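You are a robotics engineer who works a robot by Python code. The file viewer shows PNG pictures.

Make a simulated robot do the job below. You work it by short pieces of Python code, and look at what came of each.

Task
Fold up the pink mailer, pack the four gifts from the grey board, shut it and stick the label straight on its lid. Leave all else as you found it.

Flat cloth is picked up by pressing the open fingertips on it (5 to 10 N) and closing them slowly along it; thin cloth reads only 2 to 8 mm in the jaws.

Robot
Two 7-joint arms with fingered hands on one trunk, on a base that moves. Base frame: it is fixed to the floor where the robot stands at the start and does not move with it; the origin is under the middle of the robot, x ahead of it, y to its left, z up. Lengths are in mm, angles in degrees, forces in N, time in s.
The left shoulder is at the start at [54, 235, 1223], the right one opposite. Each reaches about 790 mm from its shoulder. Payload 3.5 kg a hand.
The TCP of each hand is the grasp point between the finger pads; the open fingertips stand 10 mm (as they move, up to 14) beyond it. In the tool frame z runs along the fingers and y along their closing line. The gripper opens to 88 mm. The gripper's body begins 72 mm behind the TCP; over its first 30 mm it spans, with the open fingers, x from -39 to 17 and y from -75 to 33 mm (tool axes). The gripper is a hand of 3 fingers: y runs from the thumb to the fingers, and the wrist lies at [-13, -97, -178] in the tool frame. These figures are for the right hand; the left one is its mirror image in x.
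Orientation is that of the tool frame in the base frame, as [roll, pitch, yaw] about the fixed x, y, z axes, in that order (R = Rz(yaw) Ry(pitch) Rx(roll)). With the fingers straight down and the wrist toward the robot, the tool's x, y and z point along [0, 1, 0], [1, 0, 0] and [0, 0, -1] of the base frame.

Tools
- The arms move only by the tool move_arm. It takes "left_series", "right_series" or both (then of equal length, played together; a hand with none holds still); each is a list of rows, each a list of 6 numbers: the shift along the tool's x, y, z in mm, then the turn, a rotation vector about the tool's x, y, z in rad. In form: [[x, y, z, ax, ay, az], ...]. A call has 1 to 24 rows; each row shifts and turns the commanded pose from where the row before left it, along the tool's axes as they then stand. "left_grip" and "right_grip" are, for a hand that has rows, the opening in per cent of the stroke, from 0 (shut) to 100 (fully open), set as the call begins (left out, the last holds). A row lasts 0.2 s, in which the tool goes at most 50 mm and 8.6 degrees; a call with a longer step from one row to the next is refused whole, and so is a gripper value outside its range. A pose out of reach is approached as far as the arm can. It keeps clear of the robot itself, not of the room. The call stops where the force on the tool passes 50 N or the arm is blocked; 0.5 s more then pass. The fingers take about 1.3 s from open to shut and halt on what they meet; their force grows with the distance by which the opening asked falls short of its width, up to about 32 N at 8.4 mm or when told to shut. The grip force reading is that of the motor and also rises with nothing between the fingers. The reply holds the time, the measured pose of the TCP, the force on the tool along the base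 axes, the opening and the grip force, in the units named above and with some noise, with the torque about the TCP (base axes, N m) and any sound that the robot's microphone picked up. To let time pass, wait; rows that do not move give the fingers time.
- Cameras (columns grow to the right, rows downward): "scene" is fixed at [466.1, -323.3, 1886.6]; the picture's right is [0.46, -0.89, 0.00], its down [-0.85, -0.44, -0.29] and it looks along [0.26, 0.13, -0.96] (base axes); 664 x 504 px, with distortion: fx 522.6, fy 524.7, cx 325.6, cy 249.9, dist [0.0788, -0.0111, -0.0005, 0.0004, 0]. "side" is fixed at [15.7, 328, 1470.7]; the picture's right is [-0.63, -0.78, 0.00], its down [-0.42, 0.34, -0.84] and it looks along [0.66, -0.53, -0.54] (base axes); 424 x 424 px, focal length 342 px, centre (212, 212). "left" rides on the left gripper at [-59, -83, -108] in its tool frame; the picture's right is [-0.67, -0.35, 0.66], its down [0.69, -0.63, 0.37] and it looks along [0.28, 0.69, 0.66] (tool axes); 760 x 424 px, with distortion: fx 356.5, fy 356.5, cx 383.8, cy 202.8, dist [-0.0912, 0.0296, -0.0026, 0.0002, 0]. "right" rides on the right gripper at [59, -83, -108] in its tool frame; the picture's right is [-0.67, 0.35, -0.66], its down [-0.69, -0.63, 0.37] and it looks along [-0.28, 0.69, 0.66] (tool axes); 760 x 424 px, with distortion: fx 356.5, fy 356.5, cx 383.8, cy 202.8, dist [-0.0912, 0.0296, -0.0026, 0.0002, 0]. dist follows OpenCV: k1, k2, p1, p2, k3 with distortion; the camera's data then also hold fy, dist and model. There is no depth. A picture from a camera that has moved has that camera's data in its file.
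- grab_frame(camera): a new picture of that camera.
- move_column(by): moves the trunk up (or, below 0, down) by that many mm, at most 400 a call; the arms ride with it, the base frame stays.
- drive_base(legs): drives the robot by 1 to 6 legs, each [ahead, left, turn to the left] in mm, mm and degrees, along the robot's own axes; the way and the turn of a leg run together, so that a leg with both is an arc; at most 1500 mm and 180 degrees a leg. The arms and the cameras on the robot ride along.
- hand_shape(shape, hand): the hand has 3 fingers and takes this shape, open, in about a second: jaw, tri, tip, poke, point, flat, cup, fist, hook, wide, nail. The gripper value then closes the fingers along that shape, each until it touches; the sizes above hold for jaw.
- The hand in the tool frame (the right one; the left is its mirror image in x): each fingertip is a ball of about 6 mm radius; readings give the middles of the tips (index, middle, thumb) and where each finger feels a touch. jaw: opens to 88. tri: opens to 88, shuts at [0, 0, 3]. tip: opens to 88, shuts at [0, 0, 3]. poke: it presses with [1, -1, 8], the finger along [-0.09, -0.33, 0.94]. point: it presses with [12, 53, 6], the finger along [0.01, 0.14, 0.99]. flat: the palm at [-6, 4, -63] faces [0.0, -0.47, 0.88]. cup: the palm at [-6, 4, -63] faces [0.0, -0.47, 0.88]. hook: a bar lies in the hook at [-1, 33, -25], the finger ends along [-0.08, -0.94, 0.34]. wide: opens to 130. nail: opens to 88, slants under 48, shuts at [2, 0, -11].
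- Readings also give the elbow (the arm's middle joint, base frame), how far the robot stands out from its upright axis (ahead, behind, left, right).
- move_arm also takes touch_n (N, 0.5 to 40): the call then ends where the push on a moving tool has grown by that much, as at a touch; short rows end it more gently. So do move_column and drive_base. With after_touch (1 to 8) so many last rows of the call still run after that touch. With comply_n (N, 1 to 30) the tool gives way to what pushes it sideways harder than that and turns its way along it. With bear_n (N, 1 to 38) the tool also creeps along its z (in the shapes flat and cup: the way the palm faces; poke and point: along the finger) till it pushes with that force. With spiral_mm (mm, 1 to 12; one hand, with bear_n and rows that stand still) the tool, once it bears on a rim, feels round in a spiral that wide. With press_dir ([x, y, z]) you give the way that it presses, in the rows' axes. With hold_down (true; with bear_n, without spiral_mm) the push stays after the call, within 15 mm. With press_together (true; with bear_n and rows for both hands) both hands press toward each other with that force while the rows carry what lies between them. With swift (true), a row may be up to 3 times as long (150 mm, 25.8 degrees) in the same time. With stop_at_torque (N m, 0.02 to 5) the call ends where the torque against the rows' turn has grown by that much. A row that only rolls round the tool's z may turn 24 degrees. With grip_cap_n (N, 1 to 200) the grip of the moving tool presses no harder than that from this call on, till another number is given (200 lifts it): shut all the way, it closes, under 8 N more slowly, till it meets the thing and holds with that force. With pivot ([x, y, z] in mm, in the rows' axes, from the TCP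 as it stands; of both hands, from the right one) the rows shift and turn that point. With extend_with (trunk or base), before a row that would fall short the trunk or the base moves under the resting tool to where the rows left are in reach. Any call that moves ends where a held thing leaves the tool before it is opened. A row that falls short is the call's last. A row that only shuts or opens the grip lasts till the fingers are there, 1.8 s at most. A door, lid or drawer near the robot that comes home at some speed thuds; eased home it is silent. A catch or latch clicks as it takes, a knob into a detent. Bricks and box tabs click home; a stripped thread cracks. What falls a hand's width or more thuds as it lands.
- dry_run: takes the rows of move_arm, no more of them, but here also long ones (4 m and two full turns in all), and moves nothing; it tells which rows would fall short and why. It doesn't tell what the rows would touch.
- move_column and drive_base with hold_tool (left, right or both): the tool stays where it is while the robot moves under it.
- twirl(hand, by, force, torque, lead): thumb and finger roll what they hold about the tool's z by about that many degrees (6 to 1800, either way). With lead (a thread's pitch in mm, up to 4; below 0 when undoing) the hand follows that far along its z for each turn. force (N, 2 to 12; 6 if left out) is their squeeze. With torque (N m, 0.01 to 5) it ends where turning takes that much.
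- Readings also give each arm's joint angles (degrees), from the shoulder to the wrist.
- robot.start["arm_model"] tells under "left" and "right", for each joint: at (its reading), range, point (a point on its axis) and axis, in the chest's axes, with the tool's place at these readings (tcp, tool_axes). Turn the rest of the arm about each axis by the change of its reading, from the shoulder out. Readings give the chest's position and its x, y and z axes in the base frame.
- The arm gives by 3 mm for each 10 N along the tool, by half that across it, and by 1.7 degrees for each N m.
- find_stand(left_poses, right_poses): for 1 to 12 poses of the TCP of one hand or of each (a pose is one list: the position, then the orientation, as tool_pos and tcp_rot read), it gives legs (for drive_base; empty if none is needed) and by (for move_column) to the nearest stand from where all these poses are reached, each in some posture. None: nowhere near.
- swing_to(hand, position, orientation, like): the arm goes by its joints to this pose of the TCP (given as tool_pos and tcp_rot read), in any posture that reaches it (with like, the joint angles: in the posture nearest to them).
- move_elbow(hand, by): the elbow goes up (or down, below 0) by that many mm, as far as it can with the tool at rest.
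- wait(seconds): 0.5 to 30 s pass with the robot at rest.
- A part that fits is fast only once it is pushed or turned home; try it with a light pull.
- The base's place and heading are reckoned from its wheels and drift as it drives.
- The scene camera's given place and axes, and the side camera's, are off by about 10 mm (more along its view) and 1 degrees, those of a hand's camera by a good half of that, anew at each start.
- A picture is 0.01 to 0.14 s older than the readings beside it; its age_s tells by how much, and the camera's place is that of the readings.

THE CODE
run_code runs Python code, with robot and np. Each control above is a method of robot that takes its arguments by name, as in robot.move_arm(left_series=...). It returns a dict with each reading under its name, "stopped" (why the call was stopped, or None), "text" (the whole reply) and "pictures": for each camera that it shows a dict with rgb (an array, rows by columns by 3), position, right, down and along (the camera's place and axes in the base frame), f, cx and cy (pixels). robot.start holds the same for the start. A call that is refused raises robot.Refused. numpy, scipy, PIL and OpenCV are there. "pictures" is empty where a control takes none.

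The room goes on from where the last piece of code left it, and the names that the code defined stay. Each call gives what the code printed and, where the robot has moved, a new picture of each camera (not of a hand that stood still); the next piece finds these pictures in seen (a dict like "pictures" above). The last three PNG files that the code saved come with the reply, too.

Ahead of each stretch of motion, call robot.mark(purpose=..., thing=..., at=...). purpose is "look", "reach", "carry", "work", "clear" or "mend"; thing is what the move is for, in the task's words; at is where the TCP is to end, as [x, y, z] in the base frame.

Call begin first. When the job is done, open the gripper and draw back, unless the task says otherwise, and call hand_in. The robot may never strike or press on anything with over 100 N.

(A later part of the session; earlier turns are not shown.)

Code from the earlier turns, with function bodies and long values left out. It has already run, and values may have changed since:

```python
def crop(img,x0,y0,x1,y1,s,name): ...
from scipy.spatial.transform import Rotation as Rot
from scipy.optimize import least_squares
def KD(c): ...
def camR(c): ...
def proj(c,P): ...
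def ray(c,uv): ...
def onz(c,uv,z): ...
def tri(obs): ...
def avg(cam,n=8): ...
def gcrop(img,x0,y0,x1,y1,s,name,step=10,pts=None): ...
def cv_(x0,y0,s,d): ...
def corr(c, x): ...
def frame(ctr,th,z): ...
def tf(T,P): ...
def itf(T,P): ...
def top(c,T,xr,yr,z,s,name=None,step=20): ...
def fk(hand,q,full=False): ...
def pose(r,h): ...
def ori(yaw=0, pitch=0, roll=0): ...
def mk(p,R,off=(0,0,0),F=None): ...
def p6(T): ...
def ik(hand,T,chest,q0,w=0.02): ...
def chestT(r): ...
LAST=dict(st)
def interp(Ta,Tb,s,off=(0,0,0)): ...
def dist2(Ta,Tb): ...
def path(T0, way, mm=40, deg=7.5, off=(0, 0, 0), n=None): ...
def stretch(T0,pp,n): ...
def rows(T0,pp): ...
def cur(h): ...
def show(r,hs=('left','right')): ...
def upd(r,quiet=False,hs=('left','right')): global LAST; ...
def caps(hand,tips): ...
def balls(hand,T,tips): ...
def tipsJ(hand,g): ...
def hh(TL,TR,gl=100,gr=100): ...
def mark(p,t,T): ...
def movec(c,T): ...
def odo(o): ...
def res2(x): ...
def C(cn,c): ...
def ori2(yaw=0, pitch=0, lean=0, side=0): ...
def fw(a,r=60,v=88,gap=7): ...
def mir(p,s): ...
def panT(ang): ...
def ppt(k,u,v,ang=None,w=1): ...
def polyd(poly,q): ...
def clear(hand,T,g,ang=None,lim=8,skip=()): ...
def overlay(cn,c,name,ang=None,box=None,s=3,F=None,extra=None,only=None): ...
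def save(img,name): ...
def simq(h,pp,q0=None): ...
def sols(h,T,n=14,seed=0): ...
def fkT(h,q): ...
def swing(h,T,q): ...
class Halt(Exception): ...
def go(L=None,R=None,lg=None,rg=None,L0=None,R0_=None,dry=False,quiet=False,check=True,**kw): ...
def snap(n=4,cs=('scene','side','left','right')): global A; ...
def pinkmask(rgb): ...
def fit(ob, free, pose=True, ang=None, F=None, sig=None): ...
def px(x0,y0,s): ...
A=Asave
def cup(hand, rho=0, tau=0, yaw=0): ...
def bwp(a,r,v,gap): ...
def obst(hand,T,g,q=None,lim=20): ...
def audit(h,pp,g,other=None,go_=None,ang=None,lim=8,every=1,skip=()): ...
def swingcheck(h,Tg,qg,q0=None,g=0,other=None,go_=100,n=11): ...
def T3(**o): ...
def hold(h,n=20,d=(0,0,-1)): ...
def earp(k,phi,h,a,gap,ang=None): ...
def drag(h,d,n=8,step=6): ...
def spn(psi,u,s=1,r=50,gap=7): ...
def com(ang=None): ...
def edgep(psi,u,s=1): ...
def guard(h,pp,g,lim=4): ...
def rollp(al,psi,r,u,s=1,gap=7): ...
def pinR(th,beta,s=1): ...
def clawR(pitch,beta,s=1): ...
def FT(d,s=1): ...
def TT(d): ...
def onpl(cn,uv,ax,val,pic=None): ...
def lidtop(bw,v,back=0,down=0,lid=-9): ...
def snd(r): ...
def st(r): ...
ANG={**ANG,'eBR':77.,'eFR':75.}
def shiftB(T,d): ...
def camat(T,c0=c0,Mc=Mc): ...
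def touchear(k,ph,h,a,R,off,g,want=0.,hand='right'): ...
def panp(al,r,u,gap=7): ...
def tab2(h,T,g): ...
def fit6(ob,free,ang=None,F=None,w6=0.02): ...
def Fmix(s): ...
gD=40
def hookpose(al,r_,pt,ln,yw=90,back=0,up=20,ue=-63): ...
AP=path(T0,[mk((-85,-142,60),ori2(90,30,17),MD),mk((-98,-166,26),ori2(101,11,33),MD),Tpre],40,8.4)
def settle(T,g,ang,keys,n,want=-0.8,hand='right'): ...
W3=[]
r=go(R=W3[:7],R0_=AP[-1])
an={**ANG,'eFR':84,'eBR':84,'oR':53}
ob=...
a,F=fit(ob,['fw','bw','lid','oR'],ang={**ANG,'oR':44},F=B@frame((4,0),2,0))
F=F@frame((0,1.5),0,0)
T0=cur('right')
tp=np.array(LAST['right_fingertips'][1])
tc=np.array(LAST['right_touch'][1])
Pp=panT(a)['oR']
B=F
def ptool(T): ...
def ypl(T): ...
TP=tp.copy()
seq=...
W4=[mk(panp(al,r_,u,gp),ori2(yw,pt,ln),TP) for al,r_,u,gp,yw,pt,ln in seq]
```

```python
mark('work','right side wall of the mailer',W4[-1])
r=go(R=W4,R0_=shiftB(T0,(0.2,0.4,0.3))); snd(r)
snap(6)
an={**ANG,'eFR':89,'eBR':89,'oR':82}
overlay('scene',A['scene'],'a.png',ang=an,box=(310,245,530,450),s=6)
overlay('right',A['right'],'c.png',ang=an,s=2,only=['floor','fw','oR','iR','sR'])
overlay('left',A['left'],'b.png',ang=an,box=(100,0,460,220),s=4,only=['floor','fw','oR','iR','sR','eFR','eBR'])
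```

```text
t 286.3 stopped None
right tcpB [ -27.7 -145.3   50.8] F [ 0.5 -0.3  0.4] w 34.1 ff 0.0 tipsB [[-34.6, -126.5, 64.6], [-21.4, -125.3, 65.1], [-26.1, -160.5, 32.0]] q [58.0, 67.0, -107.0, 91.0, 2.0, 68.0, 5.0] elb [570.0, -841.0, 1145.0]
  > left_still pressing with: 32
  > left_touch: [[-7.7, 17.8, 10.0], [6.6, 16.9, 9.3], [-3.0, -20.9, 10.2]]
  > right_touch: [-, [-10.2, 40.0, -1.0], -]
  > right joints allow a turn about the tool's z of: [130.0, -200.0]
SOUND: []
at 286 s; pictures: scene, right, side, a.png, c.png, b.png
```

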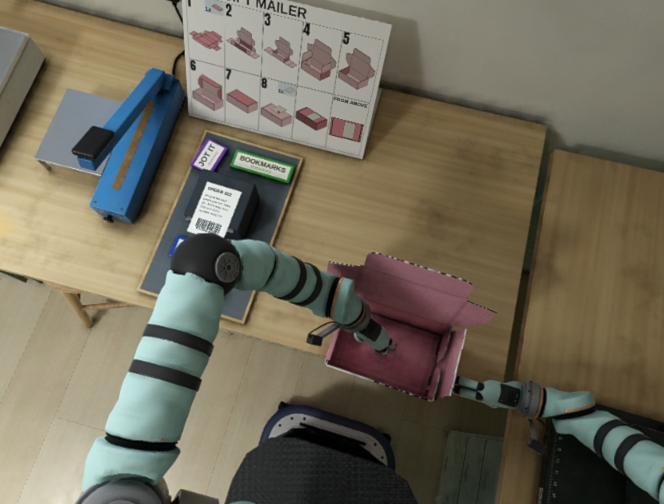

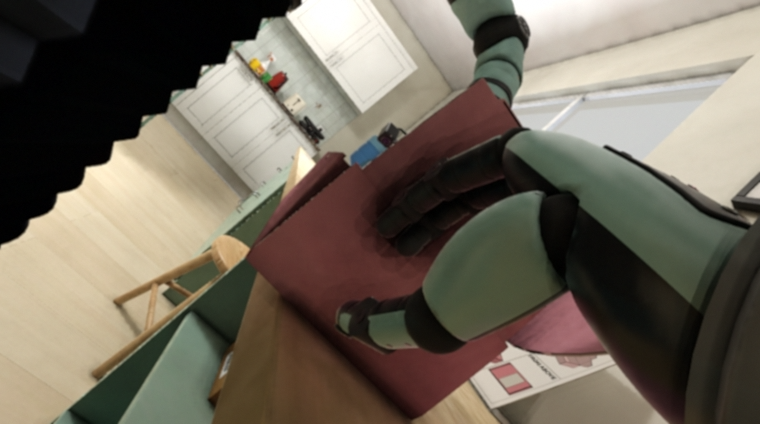

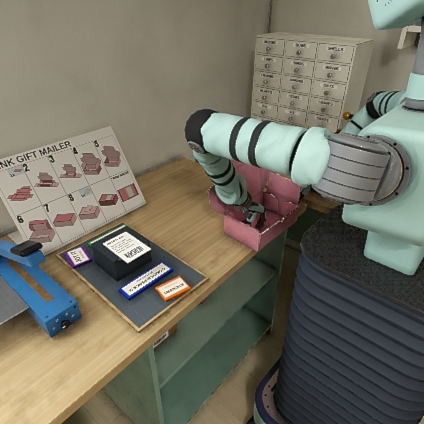

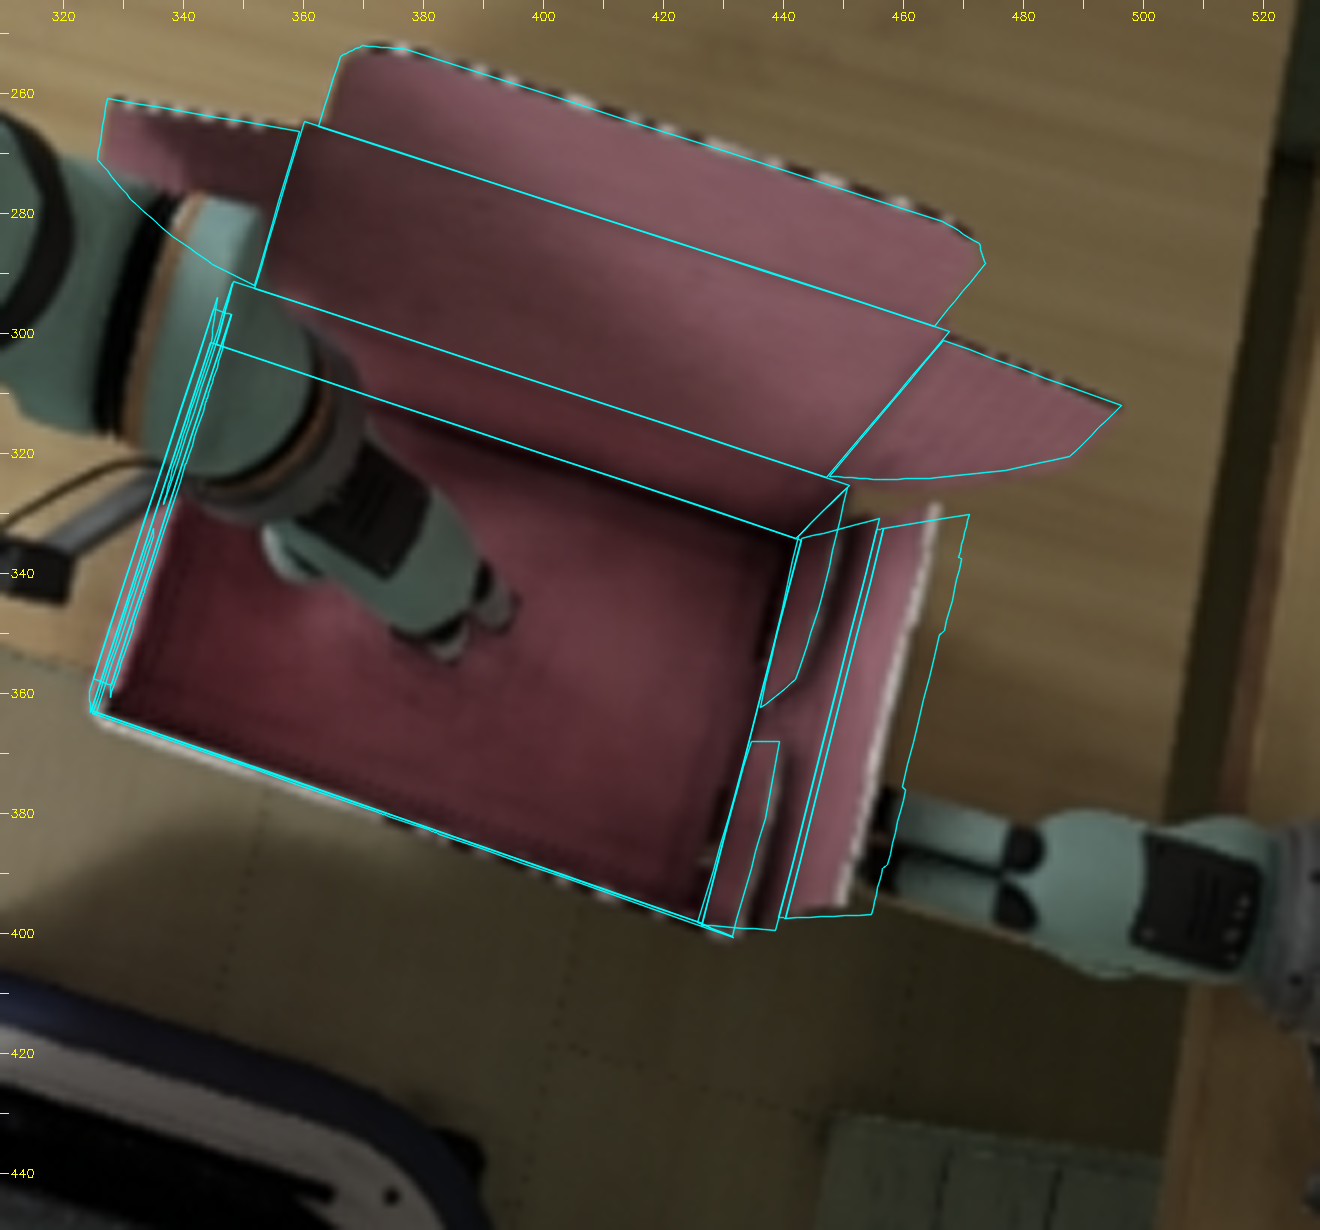

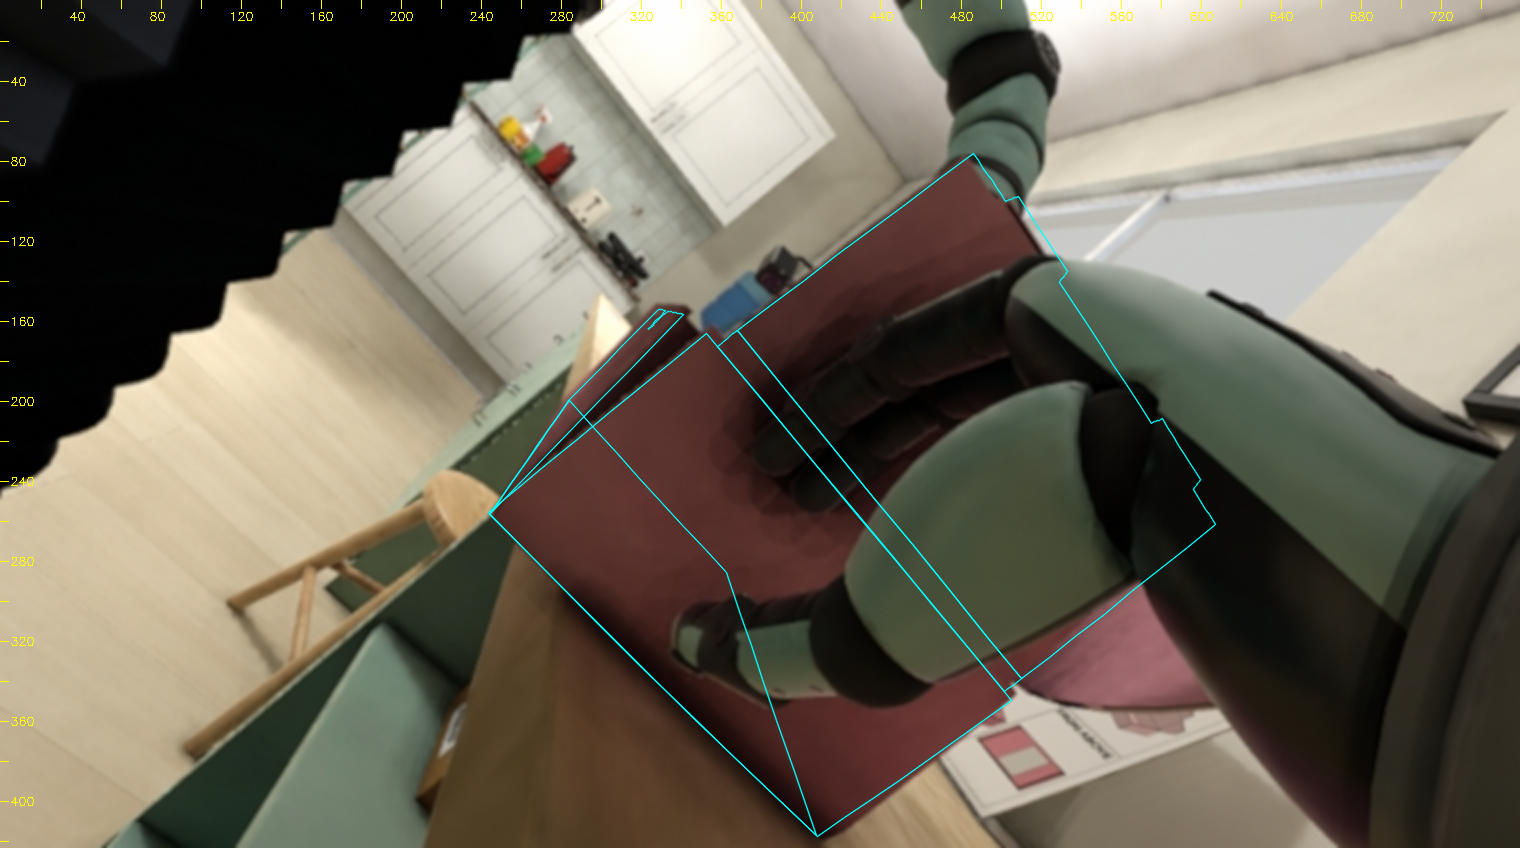

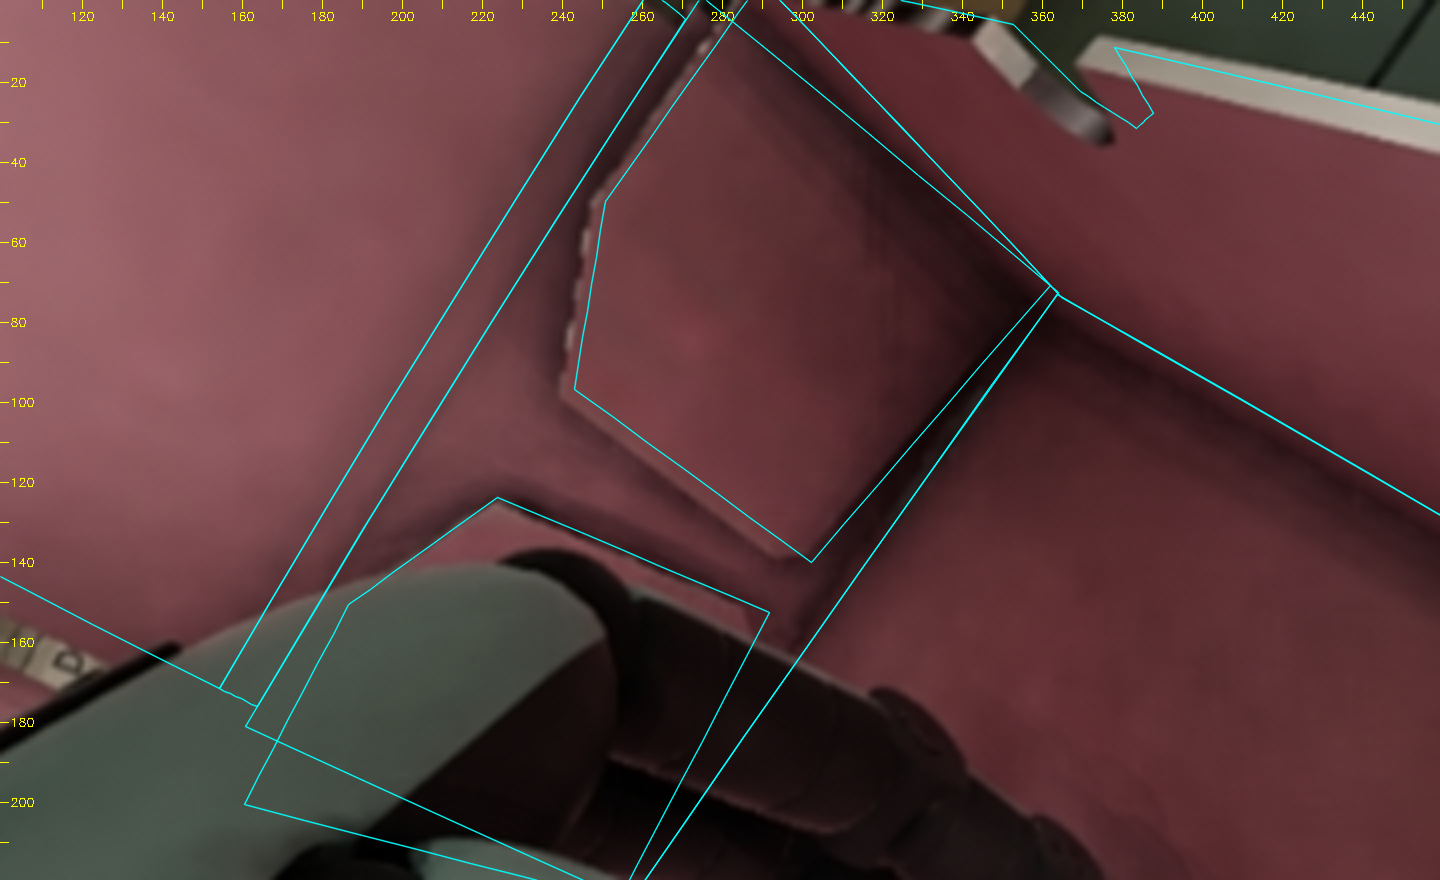

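```python
T0=cur('right'); print('touch B',np.round(itf(B,tf(T0,LAST['right_touch'][1])),1))
ob=[('scene','fw',(-135.3,105,1),(326,364)),('scene','fw',(-135.3,-105,1),(430.5,400.5)),('scene','iR',(60.5,-251,1),(465.3,328.5)),('scene','iR',(-60.5,-251,1),(449.3,395.5)),
    ('scene','wL',(236,157,1),(328,261)),('scene','wR',(236,-157,1),(496.5,312)),
    ('left','floor',(-65.5,-105,2),(359,73)),('left','eFR',(-117.5,-167,2),(240,98)),('left','eBR',(117.5,-167,2),(224,125)),
    ('right','oR',(-67,-107,0),(247,259)),('right','iR',(-60.5,-251,0),(486,81)),('right','oR',(67,-107,0),(411,419)),('right','oR',(-67,-177,0),(351,167)),('right','oR',(67,-177,0),(506,345))]
a,F=fit(ob,['fw','bw','oR','eFR','eBR'],ang={**ANG,'oR':85,'eFR':89,'eBR':89})
a,F2=fit([o for o in ob if o[0]=='right'],['oR'],ang=a)
print('touch',np.round(itf(F@panT(a)['oR'],tf(T0,LAST['right_touch'][1])),1),np.round(itf(F2@panT(a)['oR'],tf(T0,LAST['right_touch'][1])),1))
```

```text
touch B [ -21.  -117.4   80.5]
shift [ 0.8 -0.6  0.2] {'fw': np.float64(84.0), 'bw': np.float64(83.7), 'oR': np.float64(86.1), 'eFR': np.float64(88.7), 'eBR': np.float64(88.6)} res [[-0.7, -0.4], [1.7, 0.1], [0.7, -0.8], [0.4, -1.1], [-0.5, 0.2], [0.1, -0.1], [1.3, 1.1], [0.9, -0.4], [-0.2, 0.1], [-1.2, -0.1], [-2.4, -0.2], [-0.6, 0.7], [1.7, 0.0], [-1.0, 1.0]]
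shift [1.  1.  0.3] {'oR': np.float64(83.9)} res [[-0.6, -0.1], [-0.6, -0.2], [-0.7, -0.1], [2.0, 0.7], [-0.6, 1.8]]
touch [ -22.2 -187.1   -0.3] [ -22.7 -187.3   -1.8]
at 286 s; pictures: none, as the robot has not moved
```

```python
B=F; ANG.update(a)
gR=48.5; dR=13+.866*gR; FRr=FT(dR,-1)
CL=[mk(panp(85,80,-17,9.5),ori2(92,46,2),FRr),mk(panp(85,97,-6,9.5),ori2(90,47,0),FRr),mk(panp(85.5,112,0,9.5),ori2(90,48,0),FRr)]
AN=[{**ANG,'oR':85}]*3
for ps,pt,gp in [(0,48,9.5),(12,47,8.5),(26,45,7.5),(42,42,7),(58,38,7),(73,34,7),(86,28,7),(98,27,7)]:
    CL.append(mk(rollp(89.5,ps,42,0,-1,gp),clawR(pt,0,-1),FRr)); AN.append({**ANG,'oR':89.5,'sR':ps})
for T,an,q in zip(CL,AN,simq('right',CL)): print(an['sR'],np.round(itf(B,tf(T,FRr)),1),np.round(itf(B,tf(T,TT(dR))),1),clear('right',T,gR,an,lim=4),hh(cur('left'),T,28,gR),q[0])
print([(an['sR'],[c for c in clear('left',cur('left'),28,{**an,'sR':s},lim=40) if c[0]=='iR']) for s in (60,90,110)])
```

```text
0.0 [ -17.  -123.4   79.9] [ -16.3 -162.4   41. ] [('sR', 'midD', 2.7), ('iR', 'midD', 1.7)] (106, 'midP', 'midD') [60, 67, -107, 90, 2, 70, 8]
0.0 [  -6.  -124.9   96.8] [  -8.  -163.2   57.3] [('iR', 'idxD', 2.0)] (111, 'midP', 'midD') [61, 69, -106, 91, 4, 70, 11]
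0.0 [  -0.  -125.3  111.9] [  -2.  -162.8   71.7] [('iR', 'midD', 1.0)] (115, 'palm2', 'midD') [62, 70, -106, 92, 4, 71, 12]
0 [  -0.  -117.5  112.9] [  -2.  -155.    72.7] [('iR', 'midD', 2.0)] (108, 'palm2', 'midD') [62, 69, -106, 92, 5, 70, 12]
12 [  -0.  -107.6  113.8] [  -2.  -145.8   74.3] [('iR', 'idxD', 1.0)] (99, 'palm2', 'midD') [63, 69, -106, 94, 6, 66, 13]
26 [  0.  -96.3 112.1] [  -2.  -135.9   74. ] [('iR', 'midD', -0.0)] (88, 'palm2', 'midD') [65, 68, -106, 96, 8, 62, 15]
42 [ -0.  -85.  107.1] [  -2.  -126.6   71. ] [('iR', 'idxD', -0.5)] (75, 'palm2', 'midD') [66, 68, -107, 98, 9, 56, 17]
58 [ -0.  -75.9  99.5] [  -2.  -119.9   66.4] [('oR', 'thD', 3.8), ('iR', 'idxD', -0.5)] (64, 'palm2', 'midD') [69, 67, -109, 100, 11, 50, 20]
73 [  0.  -69.7  90.3] [  -2.  -115.8   60.4] [('oR', 'thD', -0.2), ('iR', 'idxD', -0.5)] (56, 'palm2', 'midD') [71, 66, -110, 101, 11, 44, 23]
86 [ -0.  -66.3  81.3] [  -2.  -115.3   56.3] [('eFR', 'thD', 3.5), ('oR', 'thD', -0.7), ('iR', 'idxD', -0.5)] (51, 'midP', 'midD') [75, 65, -113, 104, 12, 36, 28]
98 [  0.  -65.1  72.5] [  -2.  -114.5   48.4] [('eFR', 'thD', 2.4), ('oR', 'thD', -1.4), ('iR', 'idxD', -0.5)] (47, 'midP', 'midD') [75, 64, -114, 103, 12, 35, 28]
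[(98, []), (98, [('iR', 'midP', 22.1)]), (98, [('iR', 'midP', 19.6)])]
at 286 s; pictures: none, as the robot has not moved
```

```python
mark('work','right inner wall of the mailer',CL[-1])
r=go(R=CL,rg=gR); snd(r)
snap(6)
an={**ANG,'oR':89.5,'sR':98,'eFR':90,'eBR':90}
overlay('scene',A['scene'],'a.png',ang=an,box=(310,245,530,450),s=6)
overlay('right',A['right'],'c.png',ang=an,box=(200,80,560,424),s=4,only=['fw','oR','iR','sR'])
overlay('left',A['left'],'b.png',ang=an,box=(100,0,460,220),s=4,only=['floor','fw','oR','iR','sR','eFR','eBR'])
```

```text
t 289.0 stopped None
right tcpB [ -4.  -90.1  61.1] F [ 0.6 -2.4  3.6] w 44.6 ff 5.3 tipsB [[-9.6, -64.1, 71.1], [6.2, -63.2, 71.2], [-4.2, -115.7, 45.3]] q [74.0, 65.0, -113.0, 104.0, 13.0, 34.0, 27.0] elb [605.0, -806.0, 1198.0]
  > left_still pressing with: 32
  > left_touch: [[-8.1, 20.5, 10.5], [6.9, 17.4, 9.9], [-2.9, -25.1, 10.3]]
  > right_touch: [[5.4, 24.4, 7.7], [-9.8, 28.5, 10.8], [-0.1, -24.6, 4.3]]
  > right joints allow a turn about the tool's z of: [160.0, -220.0]
SOUND: []
at 289 s; pictures: scene, right, left, side, a.png, c.png, b.png
```

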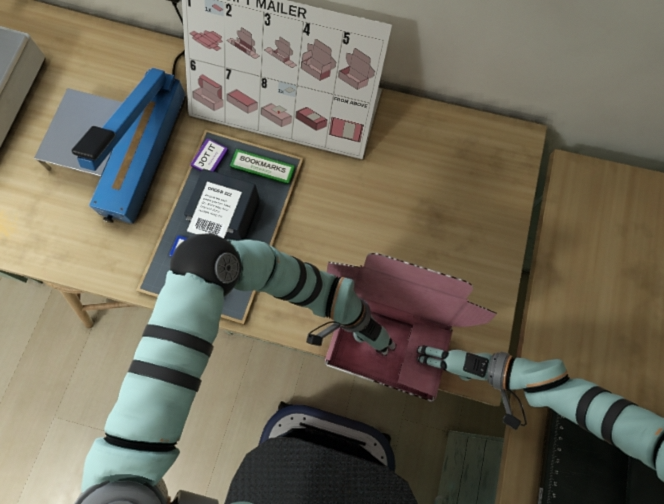

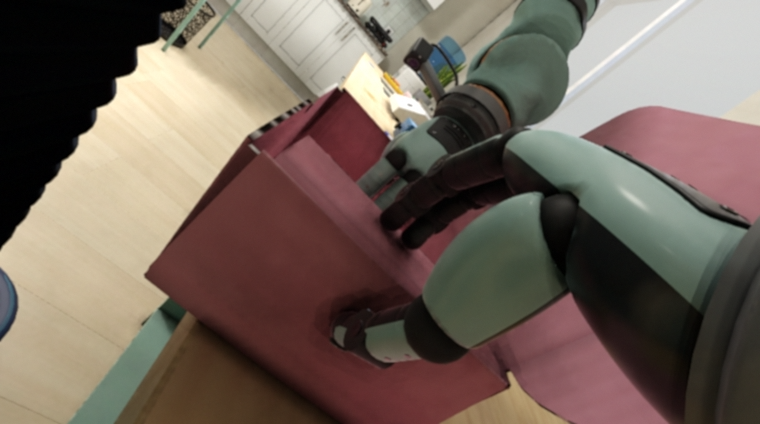

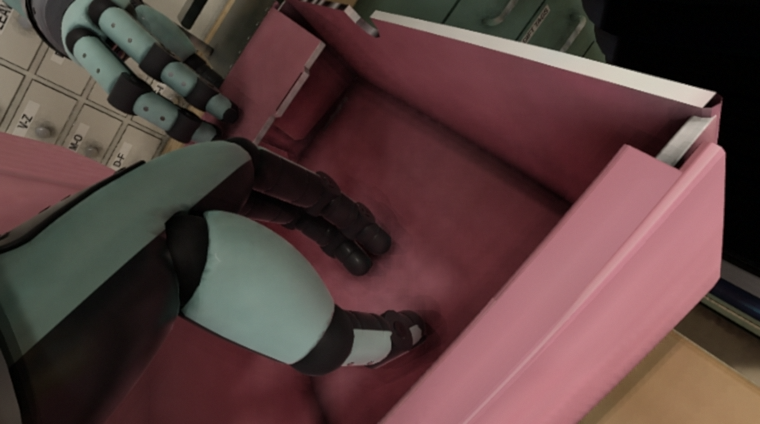

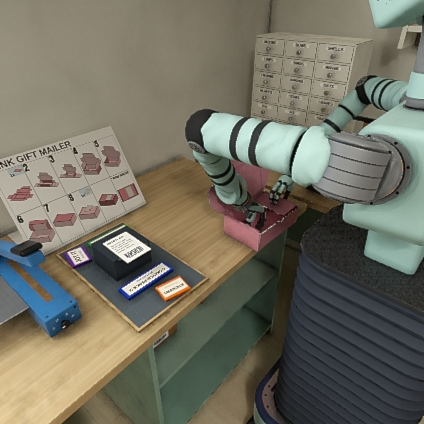

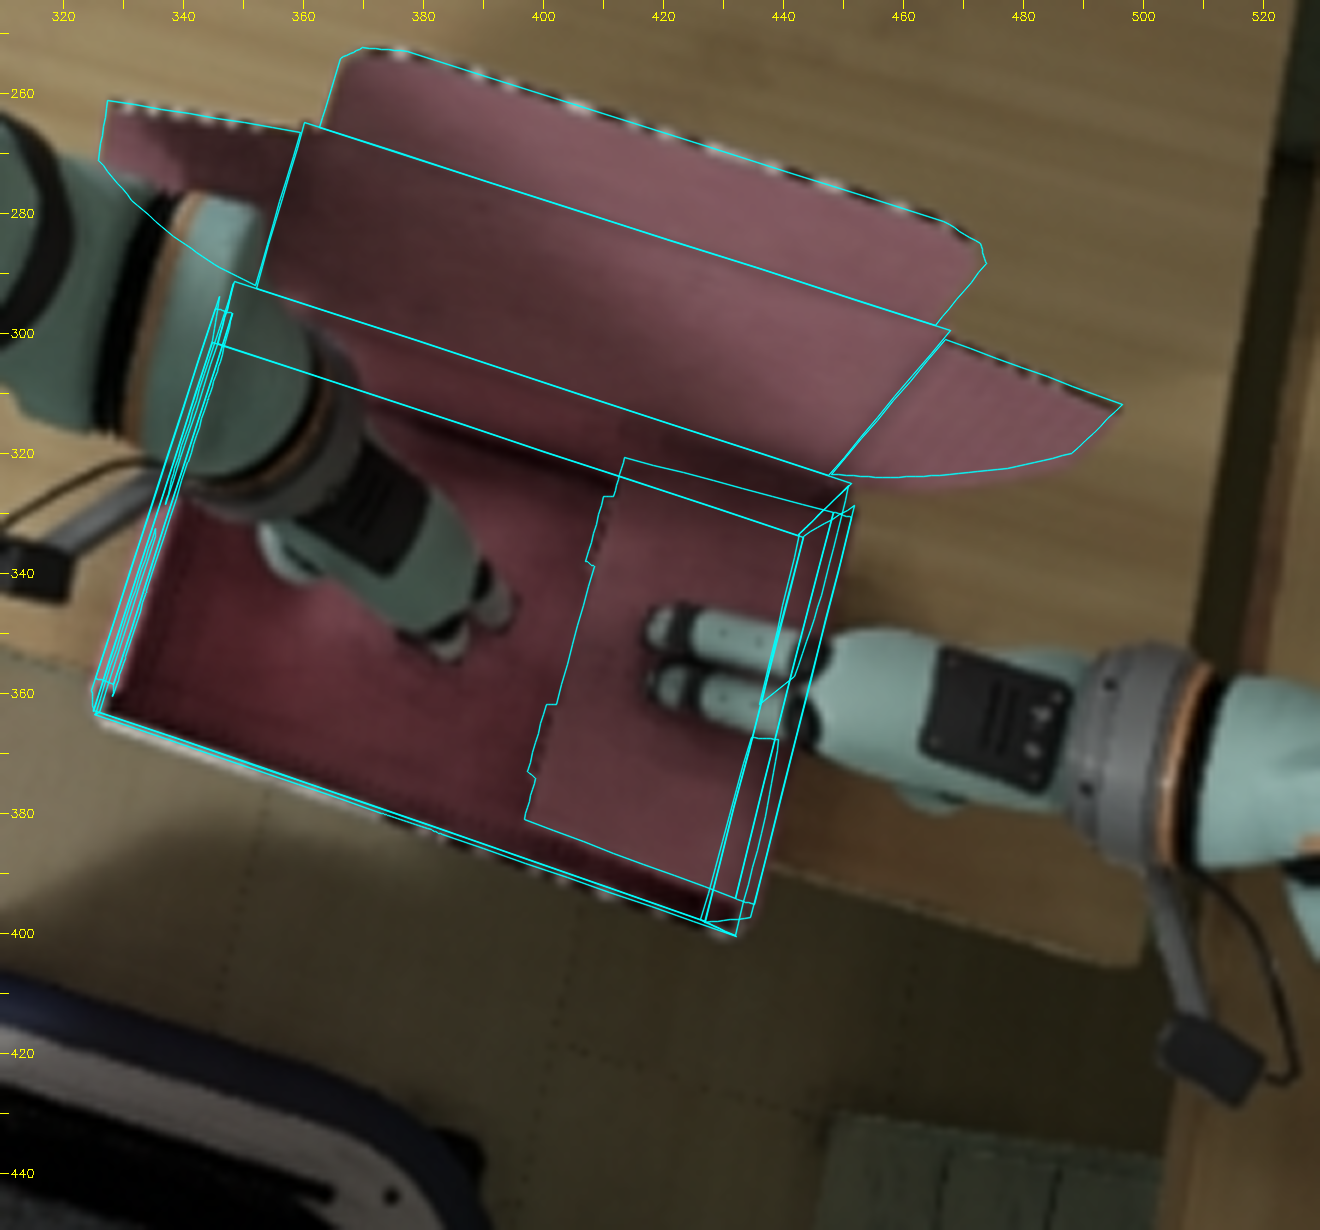

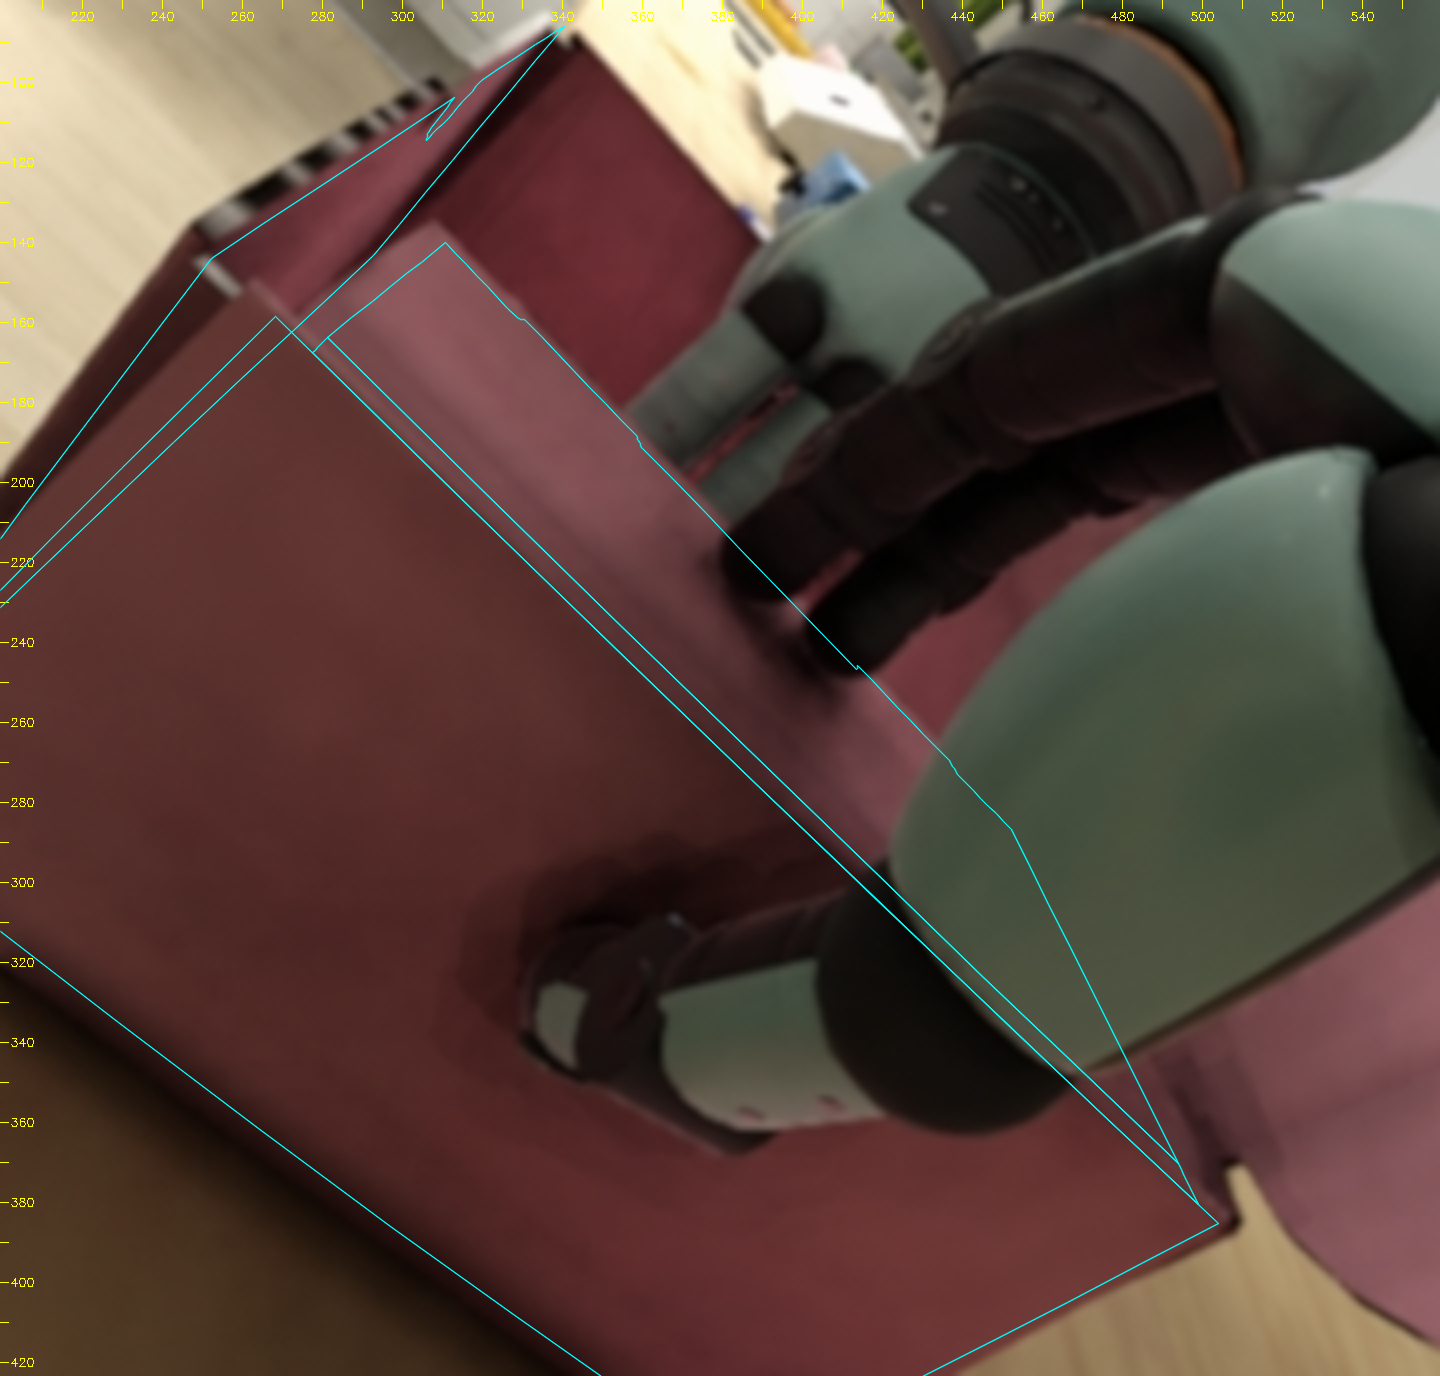

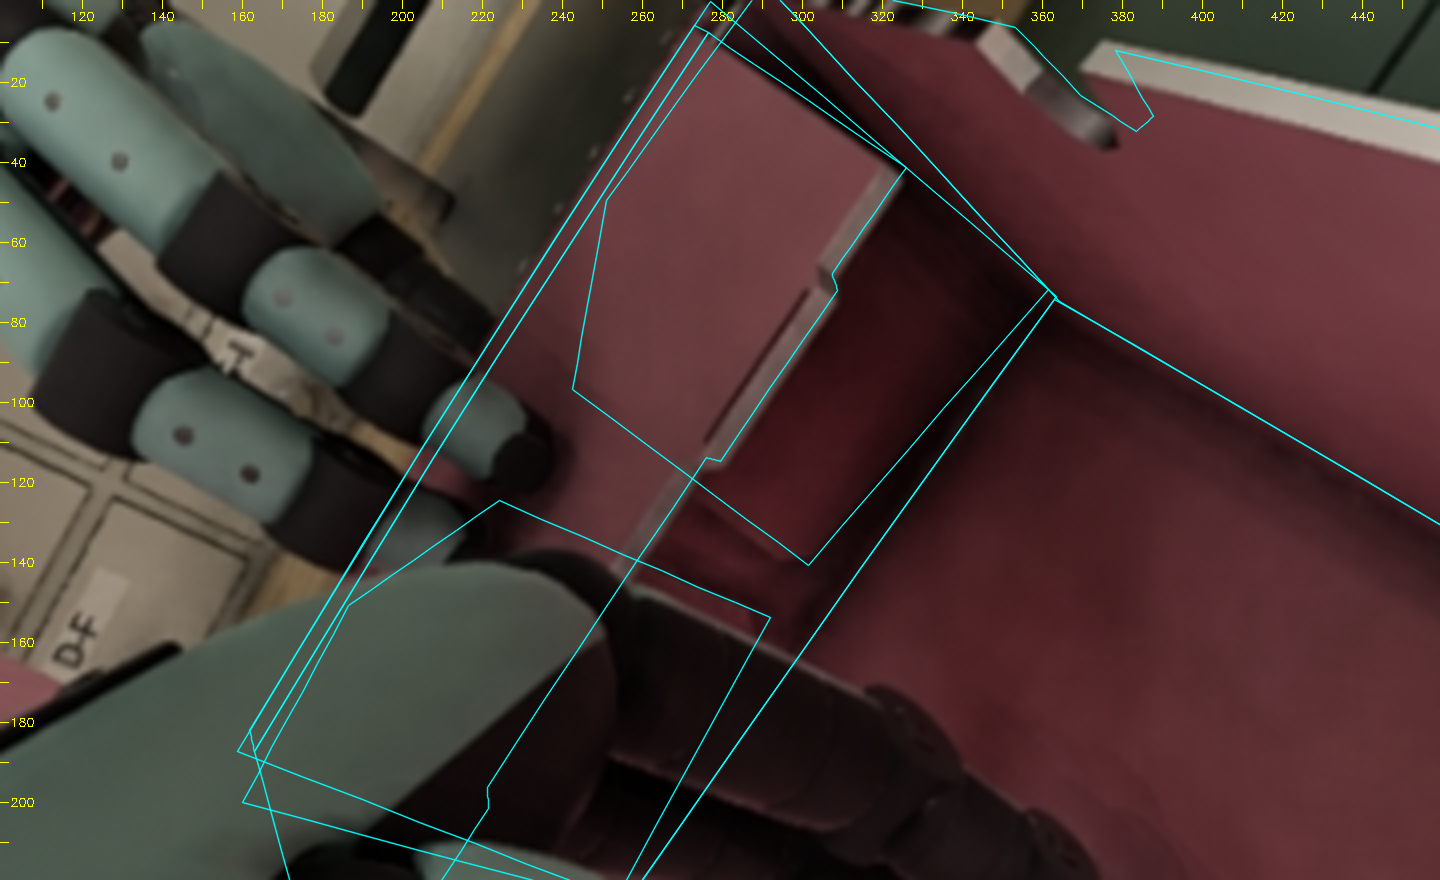

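```python
T0=cur('right')
CL2=[mk(rollp(89.5,ps,r_,0,-1,7),clawR(pt,0,-1),FRr) for ps,pt,r_ in [(108,27,42),(118,29,42),(127,31,43),(134,33,45)]]
for T in CL2: print(np.round(itf(B,tf(T,FRr)),1),np.round(itf(B,tf(T,TT(dR))),1),clear('right',T,gR,lim=6,skip=('iR','sR')))
mark('work','right inner wall of the mailer',CL2[-1])
r=go(R=CL2,R0_=CL[-1],touch_n=14); snd(r)
snap(6)
an={**ANG,'oR':89.5,'sR':110,'iR':25,'eFR':90,'eBR':90}
overlay('right',A['right'],'c.png',ang=an,box=(200,40,560,384),s=4,only=['oR','iR','sR'])
overlay('left',A['left'],'b.png',ang=an,box=(100,0,460,220),s=4,only=['floor','oR','iR','sR'])
```

```text
[  0.  -65.4  65. ] [  -2.  -114.9   41. ] [('eFR', 'thD', 2.2), ('eBR', 'thD', 5.1), ('oR', 'thD', -4.8)]
[ -0.  -67.1  57.8] [  -2.  -115.7   32. ] [('eFR', 'thD', 2.4), ('eBR', 'thD', 4.9), ('oR', 'thD', -3.1)]
[ -0.  -68.9  51. ] [  -2.  -116.5   23.6] [('eFR', 'thD', 2.8), ('eBR', 'thD', 5.0), ('oR', 'thD', -1.4)]
[ -0.  -70.2  45.1] [  -2.  -116.8   16. ] [('eFR', 'thD', 2.7), ('eBR', 'thD', 4.7), ('oR', 'thD', -0.3)]
t 290.8 stopped None
right tcpB [ -3.7 -96.1  31.5] F [-0.3 -2.7  2.3] w 40.5 ff 3.4 tipsB [[-8.6, -73.6, 43.1], [5.0, -72.2, 43.0], [-3.7, -117.7, 14.8]] q [65.0, 61.0, -109.0, 95.0, 11.0, 44.0, 20.0] elb [598.0, -808.0, 1157.0]
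  > left_still pressing with: 32
  > left_touch: [[-7.1, 20.6, 10.4], -, [-4.5, -25.0, 9.6]]
  > right_touch: [[4.8, 21.4, 4.2], [-9.0, 21.2, 3.6], [-0.6, -22.7, 5.0]]
  > right joints allow a turn about the tool's z of: [40.0, -210.0]
SOUND: []
at 291 s; pictures: scene, right, side, c.png, b.png
```

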